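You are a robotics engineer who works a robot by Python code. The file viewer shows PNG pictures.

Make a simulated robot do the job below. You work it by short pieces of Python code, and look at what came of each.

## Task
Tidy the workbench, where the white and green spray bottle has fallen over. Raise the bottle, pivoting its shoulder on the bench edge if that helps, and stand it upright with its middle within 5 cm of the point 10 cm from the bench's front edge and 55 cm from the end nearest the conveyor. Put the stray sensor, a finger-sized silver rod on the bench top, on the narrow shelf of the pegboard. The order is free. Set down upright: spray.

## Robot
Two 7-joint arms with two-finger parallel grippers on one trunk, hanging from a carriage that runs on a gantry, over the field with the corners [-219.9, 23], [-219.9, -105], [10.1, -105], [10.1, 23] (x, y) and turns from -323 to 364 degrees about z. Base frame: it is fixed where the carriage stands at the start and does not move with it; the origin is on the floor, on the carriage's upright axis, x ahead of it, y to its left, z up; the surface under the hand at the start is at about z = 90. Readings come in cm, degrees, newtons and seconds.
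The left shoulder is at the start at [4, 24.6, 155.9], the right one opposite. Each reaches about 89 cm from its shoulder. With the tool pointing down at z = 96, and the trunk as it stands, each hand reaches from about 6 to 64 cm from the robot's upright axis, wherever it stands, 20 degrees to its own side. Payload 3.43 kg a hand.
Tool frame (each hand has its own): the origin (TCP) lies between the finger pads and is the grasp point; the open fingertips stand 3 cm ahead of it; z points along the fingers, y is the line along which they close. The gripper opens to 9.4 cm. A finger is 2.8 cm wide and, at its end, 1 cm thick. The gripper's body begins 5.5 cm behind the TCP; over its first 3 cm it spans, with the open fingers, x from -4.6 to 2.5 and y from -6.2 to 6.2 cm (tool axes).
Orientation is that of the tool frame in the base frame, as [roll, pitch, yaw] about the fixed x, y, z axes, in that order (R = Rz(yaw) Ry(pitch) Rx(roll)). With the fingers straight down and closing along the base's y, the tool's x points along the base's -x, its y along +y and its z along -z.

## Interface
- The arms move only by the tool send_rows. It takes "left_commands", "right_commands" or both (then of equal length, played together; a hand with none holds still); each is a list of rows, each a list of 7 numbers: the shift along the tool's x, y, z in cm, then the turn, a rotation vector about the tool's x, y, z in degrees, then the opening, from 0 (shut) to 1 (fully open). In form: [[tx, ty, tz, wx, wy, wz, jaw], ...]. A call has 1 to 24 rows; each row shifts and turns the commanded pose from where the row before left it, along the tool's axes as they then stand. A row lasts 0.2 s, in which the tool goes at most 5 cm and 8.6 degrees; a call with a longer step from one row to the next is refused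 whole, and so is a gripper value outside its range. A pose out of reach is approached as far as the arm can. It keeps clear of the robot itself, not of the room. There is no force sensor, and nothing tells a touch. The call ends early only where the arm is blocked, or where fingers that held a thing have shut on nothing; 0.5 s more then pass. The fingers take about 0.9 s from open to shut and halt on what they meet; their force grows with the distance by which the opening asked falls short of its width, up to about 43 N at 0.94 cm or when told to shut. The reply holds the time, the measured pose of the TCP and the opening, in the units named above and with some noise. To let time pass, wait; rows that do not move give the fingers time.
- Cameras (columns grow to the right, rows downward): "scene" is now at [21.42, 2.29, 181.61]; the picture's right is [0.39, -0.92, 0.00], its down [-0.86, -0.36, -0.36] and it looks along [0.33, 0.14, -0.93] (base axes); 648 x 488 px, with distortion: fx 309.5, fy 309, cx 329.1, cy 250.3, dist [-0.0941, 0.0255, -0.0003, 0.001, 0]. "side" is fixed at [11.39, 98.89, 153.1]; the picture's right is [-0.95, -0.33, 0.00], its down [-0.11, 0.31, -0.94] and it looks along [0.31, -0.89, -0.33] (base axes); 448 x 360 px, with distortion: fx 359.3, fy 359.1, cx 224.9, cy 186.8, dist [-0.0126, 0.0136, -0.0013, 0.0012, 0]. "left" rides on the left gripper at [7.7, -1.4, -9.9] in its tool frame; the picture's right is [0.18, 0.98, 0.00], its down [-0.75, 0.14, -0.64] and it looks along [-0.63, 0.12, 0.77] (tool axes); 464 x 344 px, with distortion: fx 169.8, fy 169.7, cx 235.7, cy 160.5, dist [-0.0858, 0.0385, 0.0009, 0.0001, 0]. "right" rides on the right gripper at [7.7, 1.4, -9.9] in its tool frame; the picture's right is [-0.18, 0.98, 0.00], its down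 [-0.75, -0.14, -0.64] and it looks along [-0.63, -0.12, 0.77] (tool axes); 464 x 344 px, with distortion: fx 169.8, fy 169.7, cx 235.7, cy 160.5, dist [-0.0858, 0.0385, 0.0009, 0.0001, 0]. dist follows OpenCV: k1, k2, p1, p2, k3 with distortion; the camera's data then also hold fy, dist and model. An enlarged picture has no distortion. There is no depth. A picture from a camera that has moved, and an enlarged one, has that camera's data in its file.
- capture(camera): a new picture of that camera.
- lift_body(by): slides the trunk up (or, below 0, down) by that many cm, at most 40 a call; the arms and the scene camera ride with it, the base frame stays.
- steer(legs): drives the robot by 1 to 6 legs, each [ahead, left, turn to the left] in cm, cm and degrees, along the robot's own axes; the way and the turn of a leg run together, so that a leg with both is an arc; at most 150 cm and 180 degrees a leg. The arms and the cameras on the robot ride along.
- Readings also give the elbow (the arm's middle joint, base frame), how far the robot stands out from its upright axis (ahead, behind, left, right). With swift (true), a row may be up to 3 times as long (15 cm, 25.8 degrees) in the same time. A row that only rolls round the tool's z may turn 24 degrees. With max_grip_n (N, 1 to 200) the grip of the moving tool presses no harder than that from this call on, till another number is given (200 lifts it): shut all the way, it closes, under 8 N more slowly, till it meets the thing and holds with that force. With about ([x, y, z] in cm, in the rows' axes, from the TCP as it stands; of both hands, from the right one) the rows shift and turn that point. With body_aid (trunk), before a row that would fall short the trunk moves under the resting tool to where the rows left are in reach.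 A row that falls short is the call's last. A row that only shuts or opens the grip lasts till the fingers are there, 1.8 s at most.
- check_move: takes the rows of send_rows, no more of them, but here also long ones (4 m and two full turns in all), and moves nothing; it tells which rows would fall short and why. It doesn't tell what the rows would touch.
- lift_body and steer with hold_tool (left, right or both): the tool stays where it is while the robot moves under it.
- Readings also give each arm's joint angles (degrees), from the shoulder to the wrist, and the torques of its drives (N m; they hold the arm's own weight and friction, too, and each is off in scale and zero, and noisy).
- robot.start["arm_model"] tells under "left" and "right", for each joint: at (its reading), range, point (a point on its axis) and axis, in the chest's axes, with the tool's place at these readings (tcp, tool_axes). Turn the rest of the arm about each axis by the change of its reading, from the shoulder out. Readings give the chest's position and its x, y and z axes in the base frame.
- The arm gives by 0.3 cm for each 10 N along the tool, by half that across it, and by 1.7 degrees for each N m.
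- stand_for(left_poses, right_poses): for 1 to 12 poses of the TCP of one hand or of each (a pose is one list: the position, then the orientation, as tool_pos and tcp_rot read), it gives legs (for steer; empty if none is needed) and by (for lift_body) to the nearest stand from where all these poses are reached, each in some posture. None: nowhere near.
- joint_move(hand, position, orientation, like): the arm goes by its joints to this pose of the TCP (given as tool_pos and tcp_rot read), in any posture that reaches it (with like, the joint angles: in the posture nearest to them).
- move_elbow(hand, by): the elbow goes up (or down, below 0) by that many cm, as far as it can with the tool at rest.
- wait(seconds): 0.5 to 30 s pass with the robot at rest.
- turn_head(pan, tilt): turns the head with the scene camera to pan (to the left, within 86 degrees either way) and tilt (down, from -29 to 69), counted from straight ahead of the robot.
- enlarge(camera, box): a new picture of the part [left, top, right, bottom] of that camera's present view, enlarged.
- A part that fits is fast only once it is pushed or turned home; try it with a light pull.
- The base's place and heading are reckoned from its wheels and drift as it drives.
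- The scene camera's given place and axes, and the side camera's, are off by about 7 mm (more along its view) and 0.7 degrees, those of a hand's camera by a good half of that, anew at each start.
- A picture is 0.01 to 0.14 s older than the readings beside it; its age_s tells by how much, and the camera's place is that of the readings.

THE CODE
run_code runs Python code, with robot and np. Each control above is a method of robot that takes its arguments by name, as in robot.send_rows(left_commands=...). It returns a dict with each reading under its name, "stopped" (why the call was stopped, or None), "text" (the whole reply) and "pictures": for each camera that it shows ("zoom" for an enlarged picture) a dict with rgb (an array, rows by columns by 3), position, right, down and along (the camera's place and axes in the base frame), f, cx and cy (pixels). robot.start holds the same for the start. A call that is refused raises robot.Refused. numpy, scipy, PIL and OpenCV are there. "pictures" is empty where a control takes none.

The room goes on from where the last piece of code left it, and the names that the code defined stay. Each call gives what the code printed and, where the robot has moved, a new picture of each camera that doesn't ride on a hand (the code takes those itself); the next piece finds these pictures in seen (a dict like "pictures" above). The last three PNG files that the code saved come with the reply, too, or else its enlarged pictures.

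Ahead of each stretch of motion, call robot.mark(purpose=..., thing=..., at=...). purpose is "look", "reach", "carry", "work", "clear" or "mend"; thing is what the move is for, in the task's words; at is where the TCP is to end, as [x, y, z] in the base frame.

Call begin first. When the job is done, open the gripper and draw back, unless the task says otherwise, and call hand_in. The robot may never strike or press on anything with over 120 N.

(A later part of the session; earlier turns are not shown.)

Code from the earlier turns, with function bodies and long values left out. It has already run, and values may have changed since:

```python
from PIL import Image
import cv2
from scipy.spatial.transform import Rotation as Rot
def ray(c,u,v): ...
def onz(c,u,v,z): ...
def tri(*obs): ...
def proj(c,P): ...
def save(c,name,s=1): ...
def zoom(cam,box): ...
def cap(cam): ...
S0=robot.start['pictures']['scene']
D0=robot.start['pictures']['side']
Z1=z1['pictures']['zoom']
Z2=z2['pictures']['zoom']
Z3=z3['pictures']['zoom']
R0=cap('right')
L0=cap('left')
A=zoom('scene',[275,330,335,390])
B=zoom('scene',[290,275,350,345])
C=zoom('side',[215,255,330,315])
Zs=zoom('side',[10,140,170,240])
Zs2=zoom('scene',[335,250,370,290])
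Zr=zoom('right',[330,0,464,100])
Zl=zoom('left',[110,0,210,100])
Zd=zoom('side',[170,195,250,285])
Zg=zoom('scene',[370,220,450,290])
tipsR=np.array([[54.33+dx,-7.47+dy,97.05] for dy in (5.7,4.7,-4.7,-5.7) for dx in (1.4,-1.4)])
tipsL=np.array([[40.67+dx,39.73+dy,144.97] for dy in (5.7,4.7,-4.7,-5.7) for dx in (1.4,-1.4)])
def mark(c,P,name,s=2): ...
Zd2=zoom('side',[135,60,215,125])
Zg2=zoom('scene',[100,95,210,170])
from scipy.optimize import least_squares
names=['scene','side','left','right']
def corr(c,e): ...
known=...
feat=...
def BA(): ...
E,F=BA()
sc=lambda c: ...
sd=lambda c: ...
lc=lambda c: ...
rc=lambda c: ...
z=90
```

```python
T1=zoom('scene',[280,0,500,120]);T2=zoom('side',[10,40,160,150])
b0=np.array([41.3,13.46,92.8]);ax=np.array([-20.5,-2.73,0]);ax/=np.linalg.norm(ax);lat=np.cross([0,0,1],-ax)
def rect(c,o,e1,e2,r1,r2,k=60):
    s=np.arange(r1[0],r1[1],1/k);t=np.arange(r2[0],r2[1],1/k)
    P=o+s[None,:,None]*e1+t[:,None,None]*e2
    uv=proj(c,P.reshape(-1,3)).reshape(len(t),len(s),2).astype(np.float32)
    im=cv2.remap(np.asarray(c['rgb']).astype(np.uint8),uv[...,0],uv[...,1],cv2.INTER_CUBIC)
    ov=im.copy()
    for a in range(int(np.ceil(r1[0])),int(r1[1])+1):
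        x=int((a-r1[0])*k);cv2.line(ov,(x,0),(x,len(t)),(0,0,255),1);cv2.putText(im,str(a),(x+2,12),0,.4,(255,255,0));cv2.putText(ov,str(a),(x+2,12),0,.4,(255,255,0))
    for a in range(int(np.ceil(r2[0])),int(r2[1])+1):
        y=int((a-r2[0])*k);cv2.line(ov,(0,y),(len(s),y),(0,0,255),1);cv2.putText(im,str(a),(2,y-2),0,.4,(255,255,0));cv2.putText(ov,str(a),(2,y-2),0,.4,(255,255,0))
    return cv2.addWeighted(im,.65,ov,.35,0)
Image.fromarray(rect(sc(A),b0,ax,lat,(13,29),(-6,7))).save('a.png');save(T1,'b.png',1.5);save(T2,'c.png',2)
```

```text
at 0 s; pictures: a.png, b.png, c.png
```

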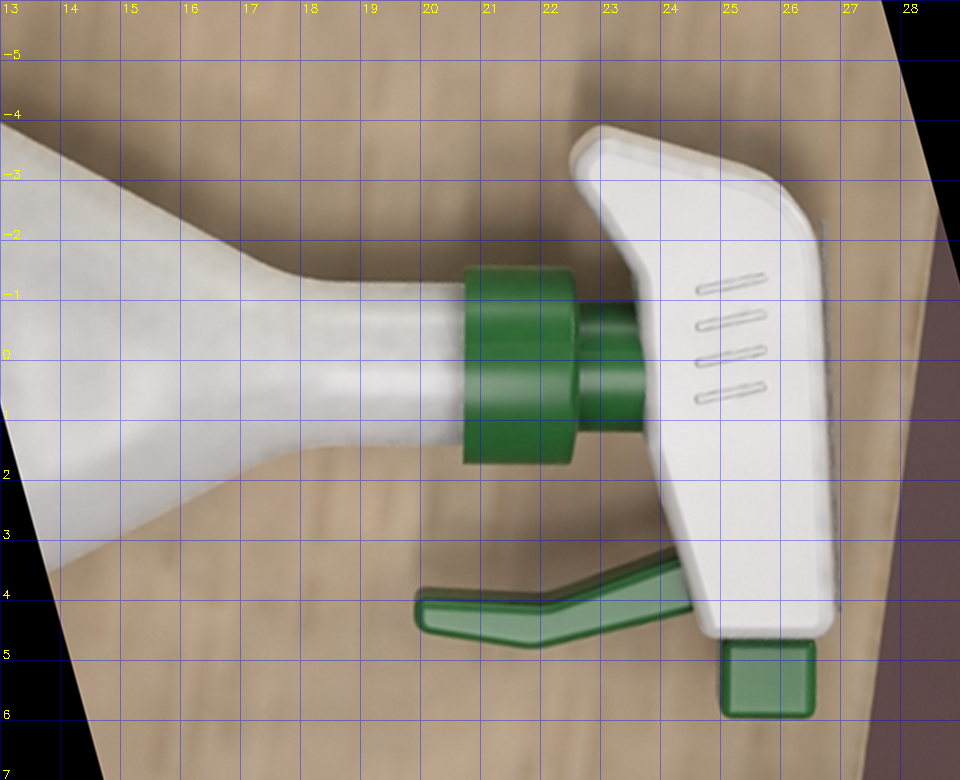

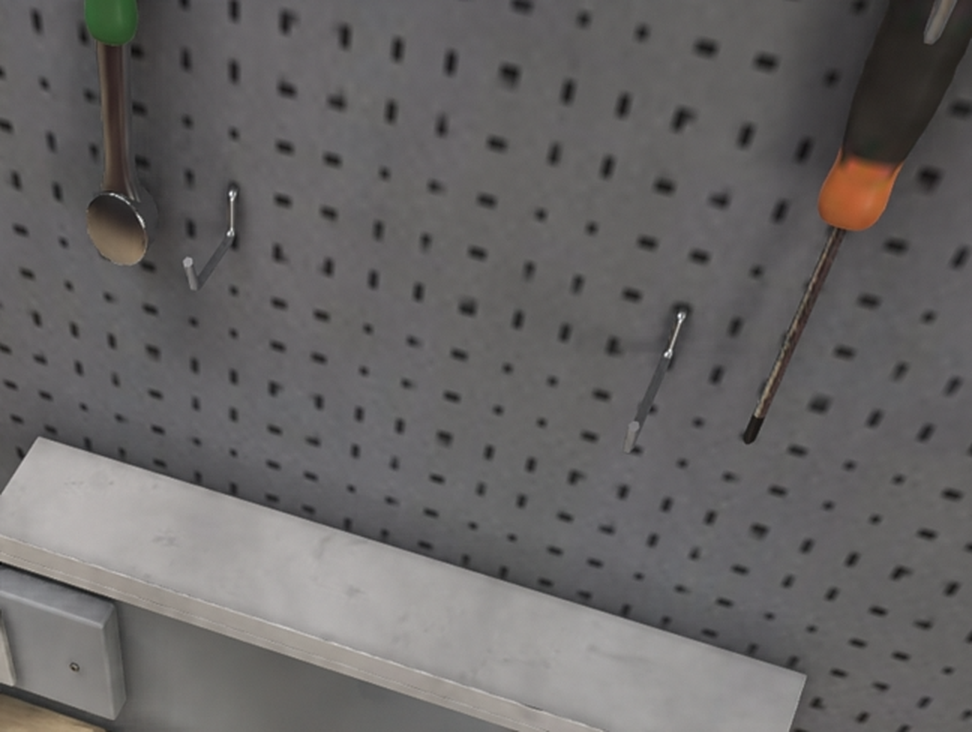

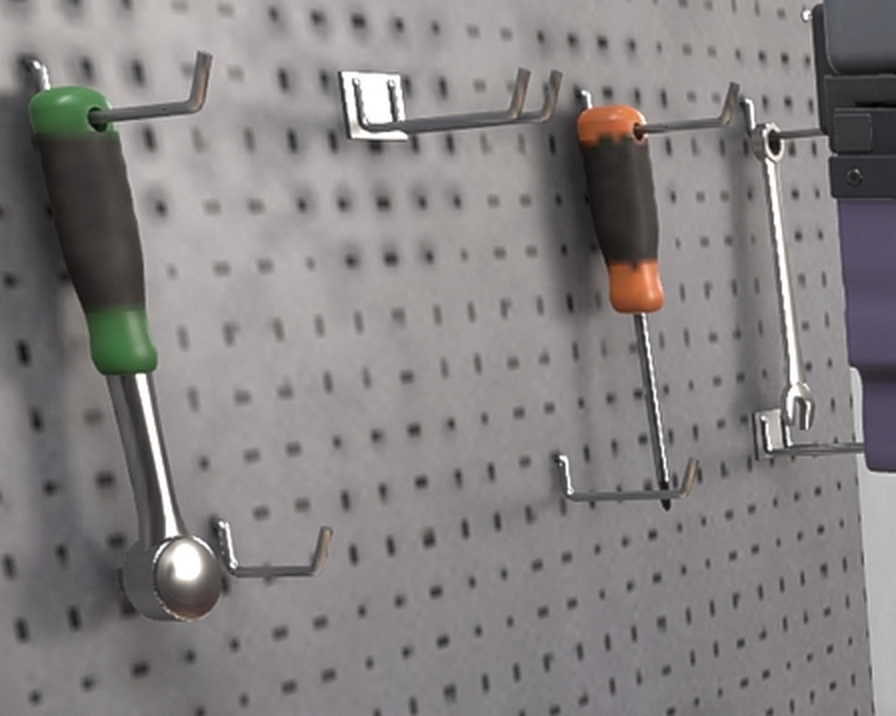

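```python
for n,a,b in [('hook1',(188,262),(327,529)),('hook1base',(231,234),(231,571)),('hook2',(634,425),(695,460)),('hook2base',(668,354),(570,494)),('sdtip',(749,441),(667,508)),('ratchet',(116,228),(187,578))]:
    print(n,tri((sc(T1),a[0]/1.5,a[1]/1.5),(sd(T2),b[0]/2,b[1]/2)))
AM=robot.start['arm_model']
last=robot.start
def Rz(a): return Rot.from_euler('z',a,degrees=True).as_matrix()
def Ry(a): return Rot.from_euler('y',a,degrees=True).as_matrix()
RD=np.diag([-1.,1,-1])
def ori(yaw,tilt): return Rz(yaw)@Ry(-tilt)@RD   # fingers lean toward heading yaw by tilt
def pose(h,r=None):
    r=r or last
    return np.array(r[h+'_tool_pos']),Rot.from_euler('xyz',r[h+'_tcp_rot'],degrees=True).as_matrix()
def fk(h,q,chest=np.array([0,-.05,155.85])):
    m=AM[h];R=np.eye(3);t=np.zeros(3);pts=[]
    for i in range(7):
        p=np.array(m['point'][i]);a=np.array(m['axis'][i]);pts.append(R@p+t+chest)
        Ri=Rot.from_rotvec(a/np.linalg.norm(a)*np.radians(q[i]-m['at'][i])).as_matrix()
        t=t+R@(p-Ri@p);R=R@Ri
    return R@np.array(m['tcp'])+t+chest,R@np.array(m['tool_axes']).T,np.array(pts)
def ik(h,p,R,q0,chest=np.array([0,-.05,155.85])):
    rg=np.array(AM[h]['range']);mid=rg.mean(1);hw=(rg[:,1]-rg[:,0])/2
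    def f(q):
        P,Q,_=fk(h,q,chest)
        return np.concatenate([(P-p)*3,np.degrees(Rot.from_matrix(Q@R.T).as_rotvec()),(q-q0)*.01,.4*((q-mid)/hw)**5])
    s=least_squares(f,np.clip(q0,rg[:,0]+1.1,rg[:,1]-1.1),bounds=(rg[:,0]+1,rg[:,1]-1))
    return s.x,np.linalg.norm(s.fun[:6])
def to_rows(p0,R0_,path):
    rows=[];p,R=p0,R0_
    for P,Q,j in path:
        rows.append([*(R.T@(P-p)),*np.degrees(Rot.from_matrix(R.T@Q).as_rotvec()),float(j)]);p,R=P,Q
    return [[round(float(x),4) for x in r] for r in rows]
from scipy.spatial.transform import Slerp
def sl(Ra,Rb,t): return Ra@Rot.from_rotvec(Rot.from_matrix(Ra.T@Rb).as_rotvec()*t).as_matrix()
def bez(cp,t):
    cp=np.array(cp,float)
    while len(cp)>1: cp=cp[:-1]*(1-t)+cp[1:]*t
    return cp[0]
for h,yaw,tilt,P in [('right',30,45,(77,2,124)),('right',25,35,(77,0,124)),('right',25,40,(77,2,124)),('left',-25,30,(77.5,20,124)),('left',-25,25,(77.5,20,124)),('left',0,30,(49,8.9,93.4)),('right',0,40,(49,8.9,93.4))]:
    q,e=ik(h,np.array(P),ori(yaw,tilt),np.array(last[h+'_joint angles']))
    print(h,yaw,tilt,P,q.round(),round(e,2),fk(h,q)[2][3].round())
    print(robot.check_move(**{h+'_commands':to_rows(*pose(h),[(np.array(P),ori(yaw,tilt),1)])})['text'])
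```

```text
hook1 (array([ 77.08,  28.4 , 139.19]), [0.02, 0.02])
hook1base (array([ 82.47,  28.4 , 137.18]), [0.03, 0.03])
hook2 (array([ 74.63,   5.52, 139.33]), [0.05, 0.05])
hook2base (array([ 82.39,   5.47, 137.3 ]), [0.04, 0.04])
sdtip (array([ 80.12,   0.37, 135.92]), [0.01, 0.01])
ratchet (array([ 79.63,  33.5 , 137.93]), [0.04, 0.04])
right 30 45 (77, 2, 124) [ 51. -12. -12.  43. -17. -49.   5.] 0.01 [ 32. -17. 137.]
every row is in reach
right 25 35 (77, 0, 124) [ 56. -13. -11.  37. -13. -59.   5.] 0.01 [ 33. -17. 140.]
every row is in reach
right 25 40 (77, 2, 124) [ 54. -13. -14.  40. -12. -54.   8.] 0.01 [ 32. -16. 139.]
every row is in reach
left -25 30 (77.5, 20, 124) [-65. 146.  34.  86. -12.   4. 124.] 35.6 [ 31.  42. 166.]
left hand would fall short: row 1 (row 1: joint 1, 2 at its end (1 is at the shoulder); short by 15.4 cm and 12.0 degrees; another posture of the arm reaches the last pose; with body_aid the robot looks for a place from which the rows are in reach)
left -25 25 (77.5, 20, 124) [-65. 146.  35.  85. -15.   6. 123.] 37.32 [ 31.  42. 166.]
left hand would fall short: row 1 (row 1: joint 1, 2 at its end (1 is at the shoulder); short by 16.9 cm and 13.0 degrees; another posture of the arm reaches the last pose; with body_aid the robot looks for a place from which the rows are in reach)
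left 0 30 (49, 8.9, 93.4) [-65. 146.  17. 120.  -5. -17. 149.] 81.88 [ 31.  43. 165.]
left hand would fall short: row 1 (row 1: joint 1, 2 at its end (1 is at the shoulder); short by 29.1 cm and 14.0 degrees; another posture of the arm reaches the last pose; with body_aid the robot looks for a place from which the rows are in reach)
right 0 40 (49, 8.9, 93.4) [ 19. -16. -57.  39.  33. -35.  34.] 0.02 [ 16. -13. 126.]
every row is in reach
at 0 s; pictures: scene, side
```

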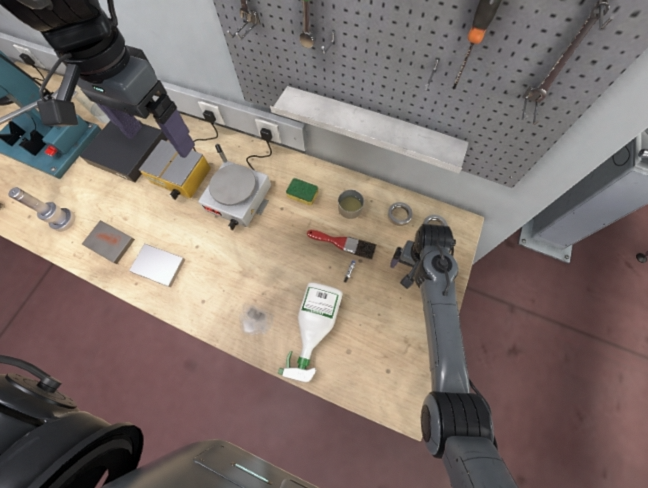

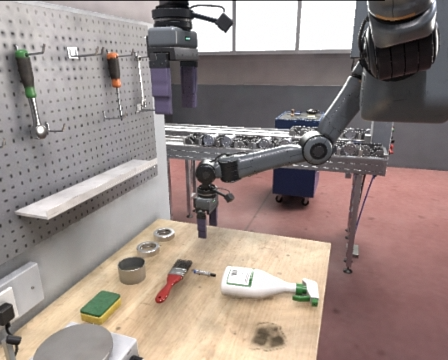

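```python
ZB=89.9;b0=np.array([41.3,13.46,92.8])+lat*.06;up=np.array([0,0,1.])
YB=np.degrees(np.arctan2(-ax[1],-ax[0]));TH=10
Rg=ori(YB,TH)
zt=ZB+.45+3*np.cos(np.radians(TH))+1.4*np.sin(np.radians(TH))
Pn=b0+ax*19.05
Pg=Pn-Rg[:,2]*((zt-Pn[2])/np.cos(np.radians(TH)))
piv=b0+ax*.7-up*2.2
def Rl(a): return Rot.from_rotvec(lat*np.radians(a)).as_matrix()
def raise_pose(a): return piv+Rl(a)@(Pg-piv),Rl(a)@Rg
TGT=np.array([23.1,29.2,ZB])
def carry(a1,yaw,n=14,h=2.0):
    out=[];p0=piv;Rf=Rz(yaw)@Rl(90);p1=TGT+Rf@(piv-b0)+up*h
    for i in range(1,n+1):
        t=i/n;Rb=sl(Rl(a1),Rf,t)
        pv=bez([p0,p0+up*4+(p1-p0)*.25,p1+up*1-(p1-p0)*.3,p1],t)
        out.append((pv+Rb@(Pg-piv),Rb@Rg,0))
    return out
print(Pg,YB)
for a1,yaw in [(60,-80),(60,-100),(50,-90)]:
    path=[(Pg-Rg[:,2]*8,Rg,.45),(Pg,Rg,.45)]+[(*raise_pose(a),0) for a in np.linspace(0,a1,7)[1:]]+carry(a1,yaw,8)
    q=np.array(last['right_joint angles'])
    print(a1,yaw)
    for P,Q,j in path:
        q,e=ik('right',P,Q,q);print(P.round(1),q.round(),round(e,2),fk('right',q)[2][3].round())
    print(robot.check_move(right_commands=to_rows(*pose('right'),path))['text'])
```

```text
[22.2781298  10.98737332 93.54753071] 7.58548951841481
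60 -80
[ 20.9  10.8 101.4] [  8.   5. -82.  94.  24. -88.  51.] 0.02 [  9. -24. 122.]
[22.3 11.  93.5] [  5.   1. -76.  78.  18. -74.  51.] 0.0 [  7. -22. 122.]
[23.1 11.1 96.7] [  0.  -3. -63.  81.  12. -85.  44.] 0.0 [  6. -20. 122.]
[24.4 11.3 99.7] [ -1. -10. -53.  81.   9. -95.  37.] 0.0 [  5. -17. 123.]
[ 26.2  11.5 102.4] [   2.  -16.  -44.   76.    9. -105.   31.] 0.01 [  7. -13. 124.]
[ 28.4  11.8 104.7] [   8.  -22.  -39.   68.   15. -113.   22.] 0.02 [ 11. -10. 126.]
[ 31.1  12.2 106.7] [  12.  -22.  -39.   65.   26. -114.   12.] 11.14 [ 13. -10. 126.]
[ 34.   12.5 108.1] [  14.  -22.  -36.   63.   28. -114.    9.] 22.82 [ 14. -10. 127.]
[ 33.   14.8 109.8] [  10.  -22.  -38.   72.   37. -114.   10.] 27.33 [ 12. -10. 126.]
[ 31.9  17.  111. ] [   6.  -22.  -40.   79.   47. -114.   12.] 30.62 [  9. -10. 126.]
[ 30.7  19.3 111.7] [   2.  -22.  -43.   84.   59. -114.   13.] 33.12 [  8. -10. 125.]
[ 29.3  21.6 112. ] [  -0.  -22.  -46.   88.   71. -114.   14.] 35.25 [  6. -10. 125.]
[ 27.8  23.6 112. ] [  -2.  -22.  -49.   91.   83. -114.   14.] 37.37 [  5. -10. 125.]
[ 26.3  25.5 111.7] [  -5.  -22.  -50.   94.   83. -114.   21.] 40.3 [  3. -10. 125.]
[ 24.8  27.2 111.4] [  -7.  -22.  -50.   97.   83. -114.   28.] 44.44 [  2. -10. 125.]
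[ 23.3  28.5 111.1] [ -10.  -22.  -51.  100.   83. -114.   35.] 49.38 [  1. -10. 125.]
right hand would fall short: row 7, 8, 9, 10, 11, 16 (row 7: joint 2, 5 at its end (1 is at the shoulder); short by 2.5 cm and 8.0 degrees; another posture of the arm reaches the last pose; with body_aid the robot looks for a place from which the rows are in reach)
60 -100
[ 20.9  10.8 101.4] [  8.   5. -82.  94.  24. -88.  51.] 0.02 [  9. -24. 122.]
[22.3 11.  93.5] [  5.   1. -76.  78.  18. -74.  51.] 0.0 [  7. -22. 122.]
[23.1 11.1 96.7] [  0.  -3. -63.  81.  12. -85.  44.] 0.0 [  6. -20. 122.]
[24.4 11.3 99.7] [ -1. -10. -53.  81.   9. -95.  37.] 0.0 [  5. -17. 123.]
[ 26.2  11.5 102.4] [   2.  -16.  -44.   76.    9. -105.   31.] 0.01 [  7. -13. 124.]
[ 28.4  11.8 104.7] [   8.  -22.  -39.   68.   15. -113.   22.] 0.02 [ 11. -10. 126.]
[ 31.1  12.2 106.7] [  12.  -22.  -39.   65.   26. -114.   12.] 11.14 [ 13. -10. 126.]
[ 34.   12.5 108.1] [  14.  -22.  -36.   63.   28. -114.    9.] 22.82 [ 14. -10. 127.]
[ 33.   14.8 109.8] [   9.  -22.  -38.   73.   39. -114.   10.] 26.65 [ 11. -10. 126.]
[ 31.9  17.2 110.9] [   5.  -22.  -40.   80.   52. -114.   12.] 29.25 [  9. -10. 126.]
[ 30.6  19.5 111.6] [   2.  -22.  -43.   86.   66. -114.   12.] 31.14 [  7. -10. 125.]
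[ 29.3  21.7 111.9] [  -0.  -22.  -46.   89.   82. -114.   11.] 32.9 [  6. -10. 125.]
[ 27.8  23.8 111.9] [  -3.  -22.  -47.   94.   83. -114.   20.] 35.75 [  4. -10. 125.]
[ 26.2  25.6 111.7] [  -6.  -22.  -48.   97.   83. -114.   28.] 40.77 [  3. -10. 125.]
[ 24.7  27.2 111.4] [  -8.  -22.  -49.  100.   83. -114.   37.] 47.41 [  2. -10. 125.]
[ 23.1  28.5 111.1] [ -11.  -22.  -52.  104.   83. -109.   49.] 54.89 [  0. -10. 126.]
right hand would fall short: row 7, 8, 9, 10 (row 7: joint 2, 5 at its end (1 is at the shoulder); short by 2.5 cm and 8.0 degrees; another posture of the arm reaches the last pose; with body_aid the robot looks for a place from which the rows are in reach)
50 -90
[ 20.9  10.8 101.4] [  8.   5. -82.  94.  24. -88.  51.] 0.02 [  9. -24. 122.]
[22.3 11.  93.5] [  5.   1. -76.  78.  18. -74.  51.] 0.0 [  7. -22. 122.]
[22.9 11.1 96.2] [  1.  -2. -65.  81.  12. -83.  45.] 0.0 [  6. -20. 122.]
[23.9 11.2 98.7] [ -1.  -7. -56.  81.   9. -92.  40.] 0.0 [  5. -18. 123.]
[ 25.2  11.4 101.1] [   0.  -13.  -48.   79.    8. -100.   34.] 0.01 [  6. -15. 123.]
[ 26.9  11.6 103.2] [   3.  -18.  -42.   74.    9. -108.   29.] 0.01 [  8. -12. 125.]
[ 28.9  11.9 105.1] [  10.  -22.  -40.   66.   22. -114.   16.] 1.17 [ 12. -10. 126.]
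[ 31.1  12.2 106.7] [  12.  -22.  -39.   65.   26. -114.   12.] 11.14 [ 13. -10. 126.]
[ 30.3  14.7 108.7] [   7.  -22.  -40.   73.   38. -114.   11.] 16.46 [ 10. -10. 126.]
[ 29.5  17.3 110.1] [   4.  -22.  -43.   80.   51. -114.   11.] 21.01 [  8. -10. 125.]
[ 28.6  19.8 111.1] [   1.  -22.  -45.   85.   64. -114.   11.] 25.11 [  7. -10. 125.]
[ 27.6  22.1 111.6] [  -0.  -22.  -48.   88.   79. -114.   10.] 29.02 [  6. -10. 125.]
[ 26.6  24.2 111.8] [  -3.  -22.  -49.   92.   83. -114.   16.] 33.23 [  4. -10. 125.]
[ 25.5  26.  111.7] [  -6.  -22.  -50.   96.   83. -114.   24.] 38.68 [  3. -10. 125.]
[ 24.3  27.4 111.4] [  -8.  -22.  -50.   99.   83. -114.   32.] 44.96 [  2. -10. 125.]
[ 23.2  28.5 111.1] [ -10.  -22.  -50.  101.   83. -114.   40.] 51.62 [  1. -10. 125.]
right hand would fall short: row 8, 9 (row 8: joint 2, 5 at its end (1 is at the shoulder); short by 2.5 cm and 8.0 degrees; another posture of the arm reaches the last pose; with body_aid the robot looks for a place from which the rows are in reach)
at 0 s; pictures: scene, side
```

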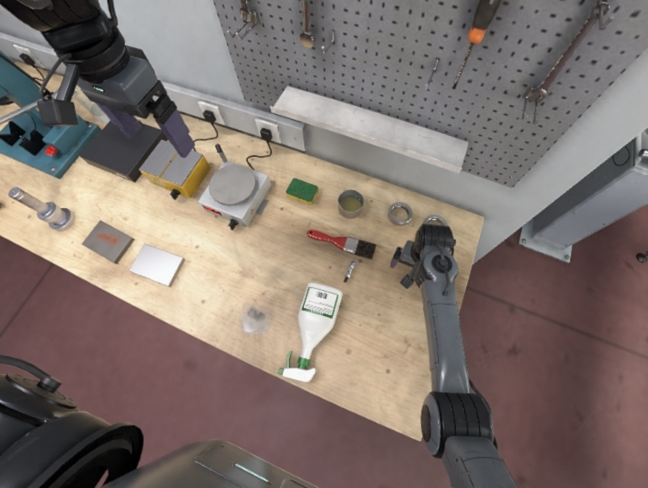

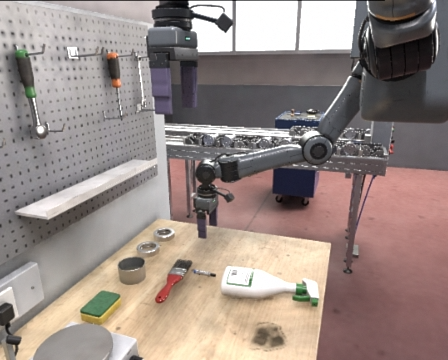

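```python
import time
m=AM['right'];PT=np.array(m['point']);AX=np.array(m['axis']);AX/=np.linalg.norm(AX,axis=1)[:,None];AT=np.array(m['at']);RG=np.array(m['range']);TA=np.array(m['tool_axes']).T;TC=np.array(m['tcp'])
KK=np.array([[[0,-a[2],a[1]],[a[2],0,-a[0]],[-a[1],a[0],0]] for a in AX])
def fkb(Q):
    n=len(Q);R=np.tile(np.eye(3),(n,1,1));t=np.zeros((n,3));ps=[];as_=[]
    for i in range(7):
        ps.append(R@PT[i]+t);as_.append(R@AX[i])
        a=np.radians(Q[:,i]-AT[i])[:,None,None];Ri=np.eye(3)+np.sin(a)*KK[i]+(1-np.cos(a))*(KK[i]@KK[i])
        t=t+np.einsum('nij,nj->ni',R,PT[i]-Ri@PT[i]);R=R@Ri
    return R@TC+t,R@TA,np.stack(ps,1),np.stack(as_,1)
def ikb(p,Rt,Q,it=25):
    Q=Q.copy()
    for _ in range(it):
        P,R,ps,a=fkb(Q)
        e=np.concatenate([(p-P)/20,Rot.from_matrix(Rt@R.transpose(0,2,1)).as_rotvec()],1)
        J=np.concatenate([np.cross(a,P[:,None]-ps)/20,a],2).transpose(0,2,1)
        d=np.einsum('nij,ni->nj',J,np.linalg.solve(J@J.transpose(0,2,1)+.003*np.eye(6),e[...,None])[...,0])
        d*=np.minimum(1,.5/(np.abs(d).max(1)+1e-9))[:,None]
        Q=np.clip(Q+np.degrees(d),RG[:,0],RG[:,1])
    return Q,np.linalg.norm(e,axis=1)
rng=np.random.default_rng(0);SEED=rng.uniform(RG[:,0],RG[:,1],(120,7))
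def best(p,R,base):
    Rb=Rz(base[3]);Q,e=ikb(Rb.T@(p-np.array([base[0],base[1],155.85+base[2]])),Rb.T@R,SEED)
    Q=Q[e<.003]
    if not len(Q): return -1,None
    mg=np.minimum(Q-RG[:,0],RG[:,1]-Q).min(1);i=mg.argmax();return mg[i],Q[i]
for base in [(0,0,0,0),(0,20,0,0),(5,20,0,0),(0,20,-10,0)]:
  for a1,yaw in [(55,-90)]:
    path=[(Pg-Rg[:,2]*8,Rg,.45),(Pg,Rg,.45)]+[(*raise_pose(a),0) for a in np.linspace(0,a1,5)[1:]]+carry(a1,yaw,5)
    path+=[(np.array([48.5,8.9,93.3]),ori(0,30),0),(np.array([77.3,17,124]),ori(15,30),0)]
    print(base,a1,yaw)
    for P,Q,j in path:
        g,q=best(P,Q,base);print('  ',P.round(1),round(g),None if q is None else q.round())
```

```text
(0, 0, 0, 0) 55 -90
   [ 20.9  10.8 101.4] 27 [  8.   4. -83.  94.  30. -88.  46.]
   [22.3 11.  93.5] 26 [ 12.   3. -79.  79.  -9. -75.  81.]
   [23.5 11.1 97.9] 18 [  0.  -5. -56.  82.  -6. -89.  55.]
   [ 25.7  11.4 101.7] 9 [   2.  -14.  -50.   77.   21. -103.   23.]
   [ 28.8  11.8 105. ] 1 [   9.  -22.  -39.   66.   20. -114.   18.]
   [ 32.5  12.3 107.4] -1 None
   [ 31.1  16.2 110.1] -1 None
   [ 29.4  20.1 111.5] 10 [  72.  -13. -124.   59.  -27.   53. -154.]
   [ 27.4  23.5 111.9] 19 [  60.   -4. -109.   67.  -28.   37. -151.]
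   [ 25.3  26.4 111.6] 24 [  48.    1. -102.   74.  -17.   22. -147.]
   [ 23.2  28.5 111.1] 26 [  37.    3. -101.   79.   -1.   11. -145.]
   [48.5  8.9 93.3] 16 [ 36.  -7. -85.  46.  -9. -52.  91.]
   [ 77.3  17.  124. ] -1 None
(0, 20, 0, 0) 55 -90
   [ 20.9  10.8 101.4] 28 [-16.  24. -59. 116.  53. -77.   2.]
   [22.3 11.  93.5] 43 [  35.   31. -102.  101.  -37.  -59.  127.]
   [23.5 11.1 97.9] 27 [-19.  11. -33. 106.  -0. -88.  28.]
   [ 25.7  11.4 101.7] 13 [  60.   20. -108.   97.  -71.  -15.  159.]
   [ 28.8  11.8 105. ] 13 [  74.   11. -121.   88.  -66.   15.  159.]
   [ 32.5  12.3 107.4] 1 [  72.    2. -119.   63.  -83.   33.  140.]
   [ 31.1  16.2 110.1] 11 [  72.   10. -114.   72.  -73.   41.  157.]
   [ 29.4  20.1 111.5] 11 [  82.   13. -135.   88.  -20.   50. -161.]
   [ 27.4  23.5 111.9] 18 [  71.   24. -123.   93.  -17.   39. -154.]
   [ 25.3  26.4 111.6] 27 [  61.   29. -120.   98.   -3.   29. -145.]
   [ 23.2  28.5 111.1] 28 [  46.   32. -114.  102.    9.   19. -144.]
   [48.5  8.9 93.3] 48 [ 38.  25. -89.  74. -13. -49.  99.]
   [ 77.3  17.  124. ] 16 [ 68.  -7. -31.  23. -34. -52.  44.]
(5, 20, 0, 0) 55 -90
   [ 20.9  10.8 101.4] 25 [ -8.  33. -77. 119.  55. -77.  17.]
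   [22.3 11.  93.5] 39 [-25.  20. -50. 105.  33. -63.  14.]
   [23.5 11.1 97.9] 29 [-20.  14. -30. 108. -49. -86.  74.]
   [ 25.7  11.4 101.7] 9 [ -20.    4.  -29.  109.   -0. -106.   22.]
   [ 28.8  11.8 105. ] 11 [  66.   16. -112.   95.  -73.    4.  161.]
   [ 32.5  12.3 107.4] 3 [  70.    8. -115.   77.  -81.   26.  150.]
   [ 31.1  16.2 110.1] 8 [  67.   16. -107.   84.  -73.   31.  164.]
   [ 29.4  20.1 111.5] 11 [  82.   15. -136.   97.  -18.   42. -159.]
   [ 27.4  23.5 111.9] 20 [  71.   24. -127.  101.  -12.   33. -152.]
   [ 25.3  26.4 111.6] 23 [  59.   30. -124.  105.    0.   23. -148.]
   [ 23.2  28.5 111.1] 24 [  44.   33. -119.  106.   13.   14. -148.]
   [48.5  8.9 93.3] 52 [ 33.  29. -88.  83.  -6. -54.  93.]
   [ 77.3  17.  124. ] 28 [ 81.   5. -89.  46. -56. -18. 109.]
(0, 20, -10, 0) 55 -90
   [ 20.9  10.8 101.4] 12 [ -30.   -0.  -16.  132.  -72. -100.   76.]
   [22.3 11.  93.5] 25 [ -9.  26. -65. 119.  57. -83.   3.]
   [23.5 11.1 97.9] 11 [ -19.   11.  -34.  123.    0. -104.   28.]
   [ 25.7  11.4 101.7] 0 [ 66.  24. -99. 112. -84. -10. 171.]
   [ 28.8  11.8 105. ] 7 [  81.   18. -111.  102.  -76.   17.  165.]
   [ 32.5  12.3 107.4] 0 [  84.    9. -115.   82.  -84.   38.  150.]
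   [ 31.1  16.2 110.1] 6 [  79.   17. -104.   88.  -78.   41.  166.]
   [ 29.4  20.1 111.5] 18 [  93.   20. -129.  102.  -23.   49. -154.]
   [ 27.4  23.5 111.9] 26 [  79.   31. -116.  108.  -23.   36. -146.]
   [ 25.3  26.4 111.6] 30 [  66.   36. -111.  114.  -11.   22. -140.]
   [ 23.2  28.5 111.1] 25 [  41.   41.  -95.  119.   -9.    9. -144.]
   [48.5  8.9 93.3] 51 [ 42.  32. -81.  93. -33. -58. 112.]
   [ 77.3  17.  124. ] 17 [ 77.  -6. -32.  25. -51. -55.  60.]
at 0 s; pictures: none, as the robot has not moved
```

```python
def ss(t): t=np.clip(t,0,1);return t*t*(3-2*t)
def bpath(yaw,ky,Rg_,n=16,h=1.8,t1=.55):
    out=[];Rf=Rz(yaw)@Rl(90);p1=TGT+Rf@(piv-b0)+up*h
    for i in range(1,n+1):
        t=i/n;a=90*min(1,t/.9);ps=yaw*(1-(1-t)**ky);Rb=Rz(ps)@Rl(a)
        u=np.clip((t-t1)/(1-t1),0,1)
        pv=piv+(p1-piv)*np.array([ss(u),ss(u),min(1,u*3)])
        out.append((pv+Rb@(Pg-piv),Rb@Rg_,0))
    return out
def dp(path,base,q0):
    prevQ=q0[None];sc_=np.array([90.]);hist=[]
    for P,R,_ in path:
        Rb=Rz(base[3]);seeds=np.concatenate([prevQ[rng.integers(len(prevQ),size=120)]+rng.normal(0,6,(120,7))])
        Q,e=ikb(Rb.T@(P-np.array([base[0],base[1],155.85+base[2]])),Rb.T@R,seeds,14);Q=Q[e<.004]
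        if not len(Q): return -1,None
        mg=np.minimum(Q-RG[:,0],RG[:,1]-Q).min(1)
        d=np.abs(Q[:,None]-prevQ[None]).max(2)
        s=np.where(d<30,np.minimum(sc_[None],mg[:,None])-d*.002,-99);j=s.argmax(1);s=s.max(1);k=s>-50
        if not k.any(): return -1,None
        hist.append((Q[k],j[k]));prevQ=Q[k];sc_=s[k]
    i=sc_.argmax();tr=[]
    for Q,j in hist[::-1]: tr.append(Q[i]);i=j[i]
    return sc_.max(),np.array(tr[::-1])
p0,r0=pose('right')
for flip in (0,1):
    Rg_=Rg@Rz(180) if flip else Rg
    app=[(bez([p0,p0+[-10,5,5],Pg-Rg[:,2]*16,Pg],t),sl(r0,Rg,t)@Rz(-180*flip*t),.45) for t in np.linspace(0,1,9)[1:]]
    for yaw,ky in [(-70,2),(-90,1),(-90,2),(-110,2)]:
        path=app+bpath(yaw,ky,Rg_)
        g,tr=dp(path,(0,0,0,0),np.array(last['right_joint angles']))
        print(flip,yaw,ky,round(g),robot.check_move(right_commands=to_rows(p0,r0,path))['text'][:150])
        if tr is not None: print(tr[7::4].round())
```

```text
0 -70 2 -1 right hand would fall short: row 11, 12, 13, 22, 23, 24 (row 11: the arm would meet the robot's body; short by 0.5 cm and 2.0 degrees; another posture
0 -90 1 -1 right hand would fall short: row 21, 22, 23, 24 (row 21: the arm would meet the robot's body; short by 0.4 cm and 1.0 degrees; another posture of the 
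0 -90 2 -1 right hand would fall short: row 10, 11, 12, 13, 14, 15, 19, 20, 21, 22, 23, 24 (row 10: the arm would meet the robot's body; short by 1.0 cm and 3.0 
0 -110 2 -1 right hand would fall short: row 10, 11, 12, 13, 14, 15, 16, 17, 18, 19, 20, 21, 22, 23, 24 (row 10: the arm would meet the robot's body; short by 3.2
1 -70 2 3 every row is in reach
[[  36.   -5. -103.   72.  -55.  -57.  -33.]
 [  45.  -20.  -88.   48.  -73.  -28.   -6.]
 [  47.  -16.  -66.   38.  -76.  -11.   -7.]
 [  35.   -9.  -52.   50.  -74.   -1.   -4.]
 [  23.  -12.  -54.   51.  -65.    7.   -8.]]
1 -90 1 3 every row is in reach
[[  36.   -5. -102.   72.  -54.  -57.  -34.]
 [  42.  -17.  -84.   52.  -77.  -33.  -13.]
 [  50.  -19.  -69.   32.  -79.   -7.  -14.]
 [  33.  -10.  -47.   50.  -75.   -6.   -5.]
 [   4.   -6.  -49.   73.  -48.   -4.   -8.]]
1 -90 2 0 right hand would fall short: row 10, 11, 12, 13 (row 10: the arm would meet the robot's body; short by 1.0 cm and 3.0 degrees; another posture of the 
[[ 32.  -3. -97.  73. -52. -61. -41.]
 [ 35. -23. -68.  42. -71. -48. -15.]
 [ 39. -14. -53.  46. -70. -25.  -2.]
 [ 18.  -6. -40.  69. -64. -17.   0.]
 [  3.  -8. -45.  72. -50.  -7. -10.]]
1 -110 2 -1 right hand would fall short: row 10, 11, 12, 13, 14 (row 10: the arm would meet the robot's body; short by 3.1 cm and 10.0 degrees; another posture of
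at 0 s; pictures: scene, side
```

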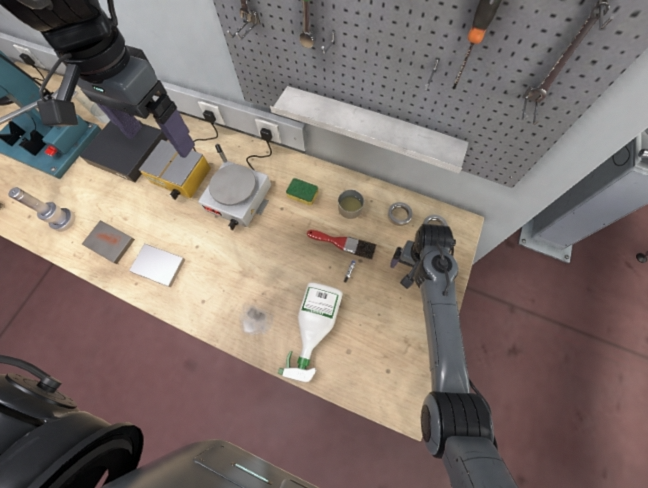

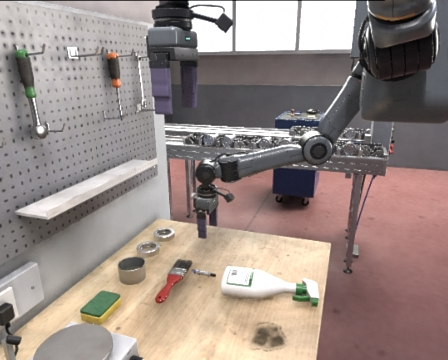

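```python
q00=np.array(last['right_joint angles'])
for base in [(3,18,0,0),(6,20,0,0)]:
  pb=p0+np.array([base[0],base[1],0]);Ps=np.array([48.9,8.9,93.4]);Psh=np.array([77.5,17,124.])
  pre=[(bez([pb,Ps],t),ori(0,25*t),1) for t in (.5,1)]+[(bez([Ps,Ps+[0,0,30],Psh+[-20,0,6],Psh],t),ori(10*t,25),1) for t in np.linspace(0,1,7)[1:]]
  g,tr=dp(pre,base,q00);print(base,'sensor',round(g),tr[[1,-1]].round())
  for flip in (0,1):
    Rg_=Rg@Rz(180) if flip else Rg
    app=[(bez([Psh,Psh+[-20,0,5],Pg-Rg[:,2]*20,Pg],t),sl(ori(10,25),Rg,t)@Rz(-180*flip*t),.45) for t in np.linspace(0,1,11)[1:]]
    for yaw,ky in [(-70,1),(-70,2),(-90,1),(-90,2)]:
        g,t2=dp(app+bpath(yaw,ky,Rg_),base,tr[-1])
        print(flip,yaw,ky,round(g))
        if t2 is not None: print(t2[9::4].round())
```

```text
Traceback (most recent call last):
  File "code13", line 6, in <module>
    g,tr=dp(pre,base,q00);print(base,'sensor',round(g),tr[[1,-1]].round())
                                                       ~~^^^^^^^^
TypeError: 'NoneType' object is not subscriptable
at 0 s; pictures: none, as the robot has not moved
```

```python
for base in [(3,18,0,0),(6,20,0,0)]:
  pb=p0+np.array([base[0],base[1],0]);Ps=np.array([48.9,8.9,93.4]);Psh=np.array([77.5,17,124.])
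  pre=[(bez([pb,Ps],t),ori(0,25*t),1) for t in (.25,.5,.75,1)]+[(bez([Ps,Ps+[0,0,30],Psh+[-20,0,6],Psh],t),ori(10*t,25),1) for t in np.linspace(0,1,15)[1:]]
  g,tr=dp(pre,base,q00)
  if tr is None: print(base,'fail');continue
  print(base,'sensor',round(g),tr[[3,-1]].round())
  for flip in (0,1):
    Rg_=Rg@Rz(180) if flip else Rg
    app=[(bez([Psh,Psh+[-20,0,5],Pg-Rg[:,2]*20,Pg],t),sl(ori(10,25),Rg,t)@Rz(-180*flip*t),.45) for t in np.linspace(0,1,17)[1:]]
    for yaw,ky in [(-70,1),(-70,2),(-90,1),(-90,2)]:
        g,t2=dp(app+bpath(yaw,ky,Rg_),base,tr[-1])
        print(flip,yaw,ky,round(g))
        if t2 is not None: print(t2[15::4].round())
```

```text
(3, 18, 0, 0) sensor 13 [[  7.  11. -43.  77.   8. -56.  37.]
 [ 62.  -9. -25.  33. -30. -66.  44.]]
0 -70 1 -1
0 -70 2 -1
0 -90 1 -1
0 -90 2 -1
1 -70 1 4
[[  44.   22. -118.  101.  -41.  -58.  -33.]
 [  48.   16.  -97.   96.  -75.  -27.   -3.]
 [  52.   17.  -86.   81.  -78.    6.   -4.]
 [  44.   20.  -75.   78.  -73.   24.    1.]
 [  22.   23.  -69.   90.  -53.   21.    8.]]
1 -70 2 1
[[  40.   24. -113.  101.  -40.  -60.  -39.]
 [  38.   13.  -83.   91.  -80.  -35.    2.]
 [  38.   18.  -65.   81.  -81.   -8.    3.]
 [  27.   21.  -53.   85.  -76.    8.    4.]
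 [  15.   19.  -56.   88.  -65.   14.    2.]]
1 -90 1 0
[[  45.   21. -119.  101.  -42.  -58.  -31.]
 [  46.   15.  -94.   94.  -75.  -28.    0.]
 [  42.   17.  -71.   80.  -82.   -4.   -1.]
 [  28.   23.  -56.   86.  -72.   10.    7.]
 [   0.   25.  -52.  100.  -44.    8.    4.]]
1 -90 2 4
[[  44.   22. -117.  101.  -41.  -58.  -34.]
 [  39.   11.  -83.   88.  -78.  -35.    9.]
 [  34.   19.  -61.   85.  -73.  -13.   13.]
 [  17.   28.  -50.   97.  -59.    2.   14.]
 [   2.   26.  -54.  100.  -42.    8.    5.]]
(6, 20, 0, 0) sensor 15 [[  1.  14. -42.  83.  10. -56.  35.]
 [ 49.  -8. -18.  55. -20. -78.  30.]]
0 -70 1 -1
0 -70 2 -1
0 -90 1 -1
0 -90 2 -1
1 -70 1 9
[[  46.   23. -125.  105.  -36.  -60.  -31.]
 [  52.   18. -106.  103.  -69.  -26.    1.]
 [  52.   22.  -89.   90.  -75.    5.   -1.]
 [  42.   26.  -78.   87.  -69.   24.    4.]
 [  21.   28.  -72.   96.  -48.   21.    9.]]
1 -70 2 8
[[  47.   22. -126.  105.  -37.  -60.  -29.]
 [  46.   17.  -98.   99.  -71.  -30.   10.]
 [  40.   24.  -73.   91.  -74.   -5.    8.]
 [  27.   29.  -60.   93.  -69.   12.    8.]
 [  15.   26.  -63.   95.  -57.   17.    5.]]
1 -90 1 8
[[  47.   22. -125.  105.  -37.  -60.  -30.]
 [  47.   18. -100.  101.  -72.  -29.    4.]
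 [  45.   24.  -79.   90.  -75.   -1.    4.]
 [  29.   31.  -64.   95.  -64.   14.   11.]
 [   1.   32.  -60.  105.  -35.   10.    6.]]
1 -90 2 7
[[  44.   24. -122.  105.  -36.  -61.  -35.]
 [  38.   15.  -86.   95.  -76.  -36.   12.]
 [  32.   25.  -63.   93.  -71.  -13.   15.]
 [  13.   33.  -50.  103.  -56.    2.   15.]
 [  -3.   30.  -54.  105.  -41.    8.    4.]]
at 0 s; pictures: none, as the robot has not moved
```

```python
RgF=Rg@Rz(180)
app=[(bez([p0,p0+[-10,5,5],Pg-Rg[:,2]*16,Pg],t),sl(r0,Rg,t)@Rz(-180*t),.45) for t in np.linspace(0,1,7)[1:]]
for yaw in (-70,-80,-90):
  for ky in (1,1.4,1.8):
    for t1 in (.5,.62):
        bp=bpath(yaw,ky,RgF,t1=t1);P,R,_=bp[-1]
        path=app+bp+[(P-up*2,R,0),(P-up*2-R[:,2]*10,R,.45)]
        print(yaw,ky,t1,robot.check_move(right_commands=to_rows(p0,r0,path))['text'][:130])
```

```text
-70 1 0.5 every row is in reach
-70 1 0.62 every row is in reach
-70 1.4 0.5 every row is in reach
-70 1.4 0.62 every row is in reach
-70 1.8 0.5 every row is in reach
-70 1.8 0.62 every row is in reach
-80 1 0.5 every row is in reach
-80 1 0.62 every row is in reach
-80 1.4 0.5 every row is in reach
-80 1.4 0.62 every row is in reach
-80 1.8 0.5 every row is in reach
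-80 1.8 0.62 every row is in reach
-90 1 0.5 every row is in reach
-90 1 0.62 every row is in reach
-90 1.4 0.5 every row is in reach
-90 1.4 0.62 every row is in reach
-90 1.8 0.5 right hand would fall short: row 9, 10 (row 9: the arm would meet the robot's body; short by 2.5 cm and 8.0 degrees; another postu
-90 1.8 0.62 right hand would fall short: row 9, 10 (row 9: the arm would meet the robot's body; short by 2.5 cm and 8.0 degrees; another postu
at 0 s; pictures: scene, side
```

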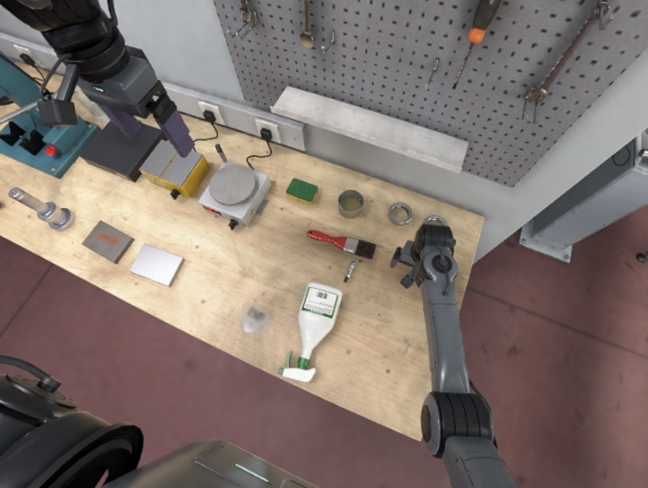

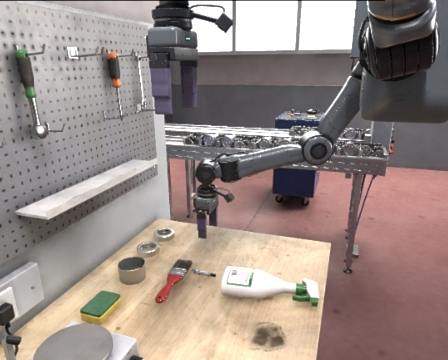

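```python
cmd=[np.array([54.33,-7.47,100.05]),RD.copy()]
def go(path,**kw):
    global last,cmd
    rows=to_rows(cmd[0],cmd[1],path);a=np.array(rows)
    print('rows',len(rows),'max step',np.linalg.norm(a[:,:3],axis=1).max().round(2),np.linalg.norm(a[:,3:6],axis=1).max().round(2))
    last=robot.send_rows(right_commands=rows,**kw)
    p,R=pose('right')
    cmd=[np.array(path[-1][0]),path[-1][1]] if not last['stopped'] else [p,R]
    print('stopped',last['stopped'],'pos',p,'err',(p-path[-1][0]).round(2),np.degrees(Rot.from_matrix(R@path[-1][1].T).as_rotvec()).round(2),'grip',last['right_grip_width'])
    print('q',last['right_joint angles'],'tau',last['right_joint torques'],'chest',last['chest position'])
Ppre=Pg-Rg[:,2]*6.5
n=23
path=[(bez([cmd[0],cmd[0]+[-11,6,3],Ppre+[3,-2,5],Ppre],t),ori((180+YB)*t,0)@np.eye(3),1-.55*t) for t in np.linspace(0,1,n+1)[1:]]
path=[(P,Rl(-TH*(i+1)/n)@R,j) for i,(P,R,j) in enumerate(path)]
print(np.abs(path[-1][1]-RgF).max())
t=robot.check_move(right_commands=to_rows(*cmd,path))['text'];print(t)
if 'every row' in t:
    robot.mark(purpose='reach',thing='spray bottle',at=Pg.round(1).tolist())
    go(path)
    R1=cap('right');save(R1,'a.png',2)
```

```text
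5.551115123125783e-17
every row is in reach
rows 23 max step 2.05 8.17
stopped None pos [21.16 10.77 99.95] err [ 0.   -0.07  0.  ] [-0.11  0.09  0.3 ] grip 4.24
q [16.8, 0.6, -74.8, 86.1, -62.0, -81.9, -51.2] tau [7.3, -9.71, 2.41, 7.61, 0.08, -0.1, 0.04] chest [0.01, -0.05, 155.79]
at 5 s; pictures: scene, side, a.png
```

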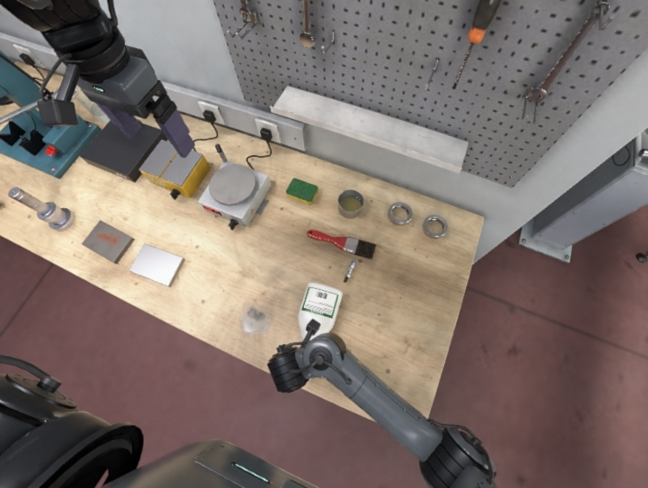

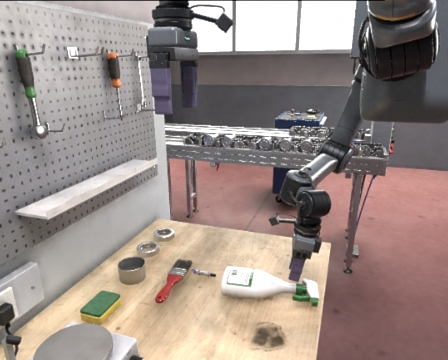

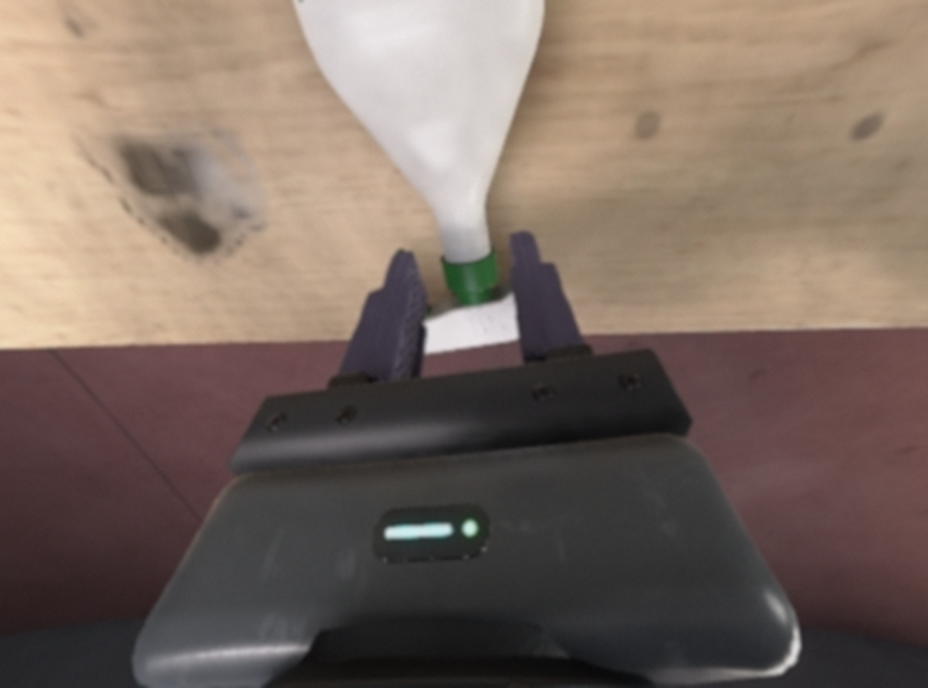

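```python
H1=zoom('right',[180,70,300,190]);H2=zoom('side',[270,245,335,315]);H3=zoom('right',[300,20,464,180])
Image.fromarray(rect(rc(H1),b0,ax,lat,(13,29),(-6,7))).save('a.png')
def tips(w):
    p,R=pose('right');return np.array([p+R@[dx,dy,3] for dy in (w/2+1,w/2,-w/2,-w/2-1) for dx in (1.4,-1.4)])
ring=np.array([b0+ax*20.72+1.65*(np.cos(a)*lat+np.sin(a)*up) for a in np.linspace(-1,2.2,8)])
mark(sd(H2),np.vstack([tips(4.24),ring]),'b.png');save(H3,'c.png',2)
print(tri((sc(Z1),380,334),(rc(R1),647/2-.25,125/2-.25)),tri((sc(Z1),499,396),(rc(R1),867/2-.25,127/2-.25)))
print(onz(rc(R1),0,174.5,ZB),onz(rc(R1),463,163,ZB))
```

```text
(array([27.2 ,  0.3 , 89.69]), [0.08, 0.08]) (array([ 26.46, -11.9 ,  89.62]), [0.06, 0.06])
[13.08605996 50.15670843 89.9       ] [ 13.14507222 -22.63526617  89.9       ]
at 5 s; pictures: a.png, b.png, c.png
```

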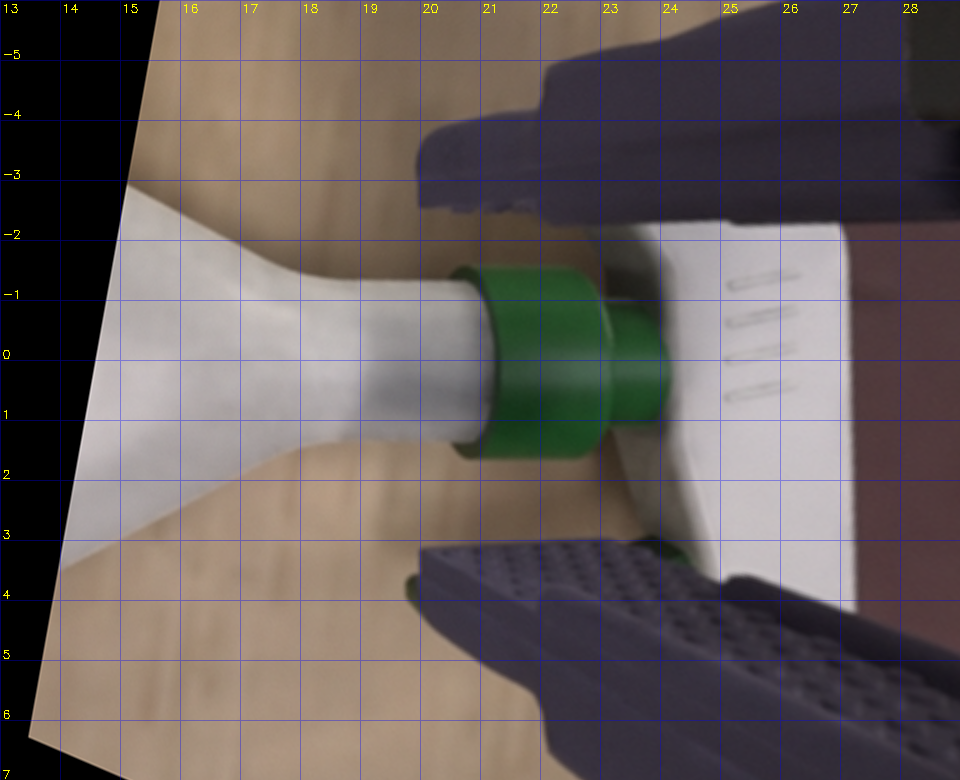

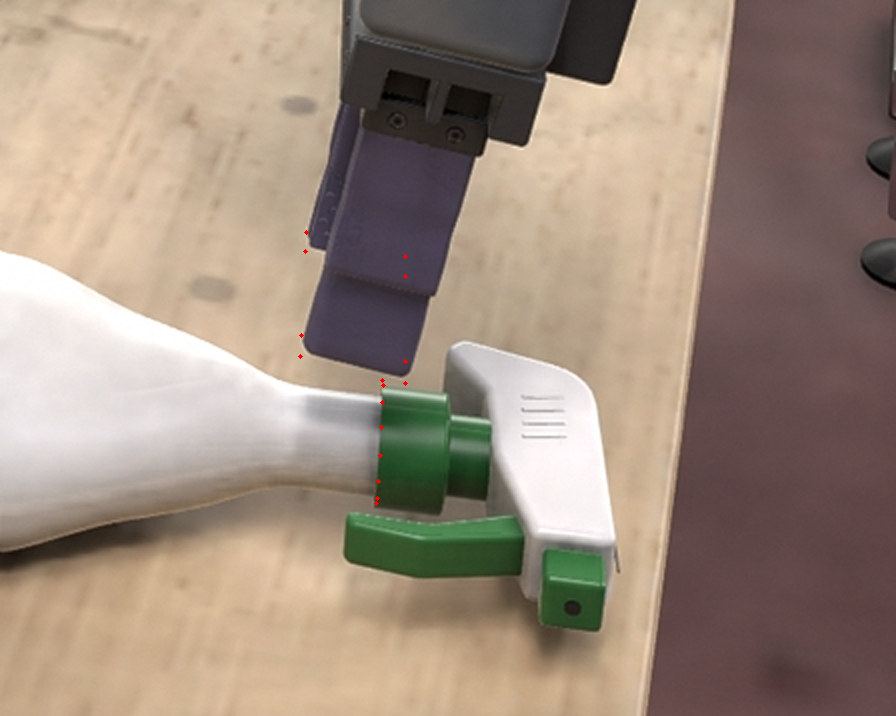

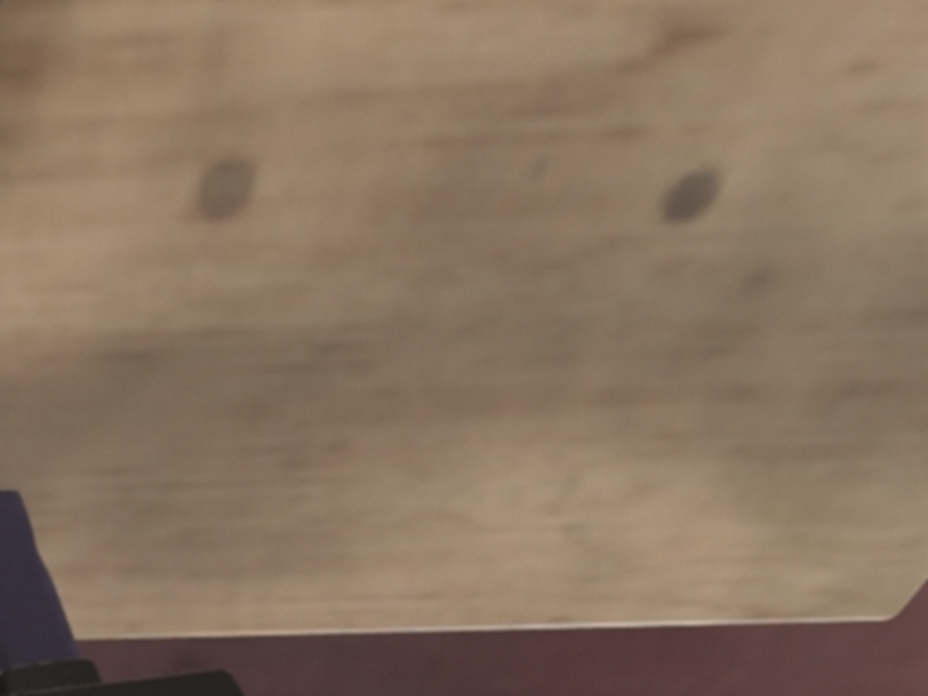

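```python
Pn=b0+ax*19.0;Pg=Pn-Rg[:,2]*1.1
path=[(Ppre+(Pg-Ppre)*t,RgF,.45) for t in (.25,.55,.8,.95,1)]+[(Pg,RgF,0)]
go(path)
H1=zoom('right',[170,70,310,200]);H2=zoom('side',[210,230,340,320])
bp=bpath(-75,1.4,RgF,n=22,t1=.6)
print(robot.check_move(right_commands=to_rows(*cmd,bp))['text'])
```

```text
rows 6 max step 1.85 0.0
stopped None pos [22.12 11.03 93.83] err [-0.15  0.04 -0.05] [-0.11  0.09  0.2 ] grip 3.08
q [25.8, -0.6, -89.4, 74.6, -46.4, -67.7, -53.8] tau [8.9, -9.14, 3.53, 7.17, 0.2, 0.04, 0.06] chest [0.01, -0.05, 155.79]
every row is in reach
at 8 s; pictures: scene, side, 068_zoom.png, 069_zoom.png
```

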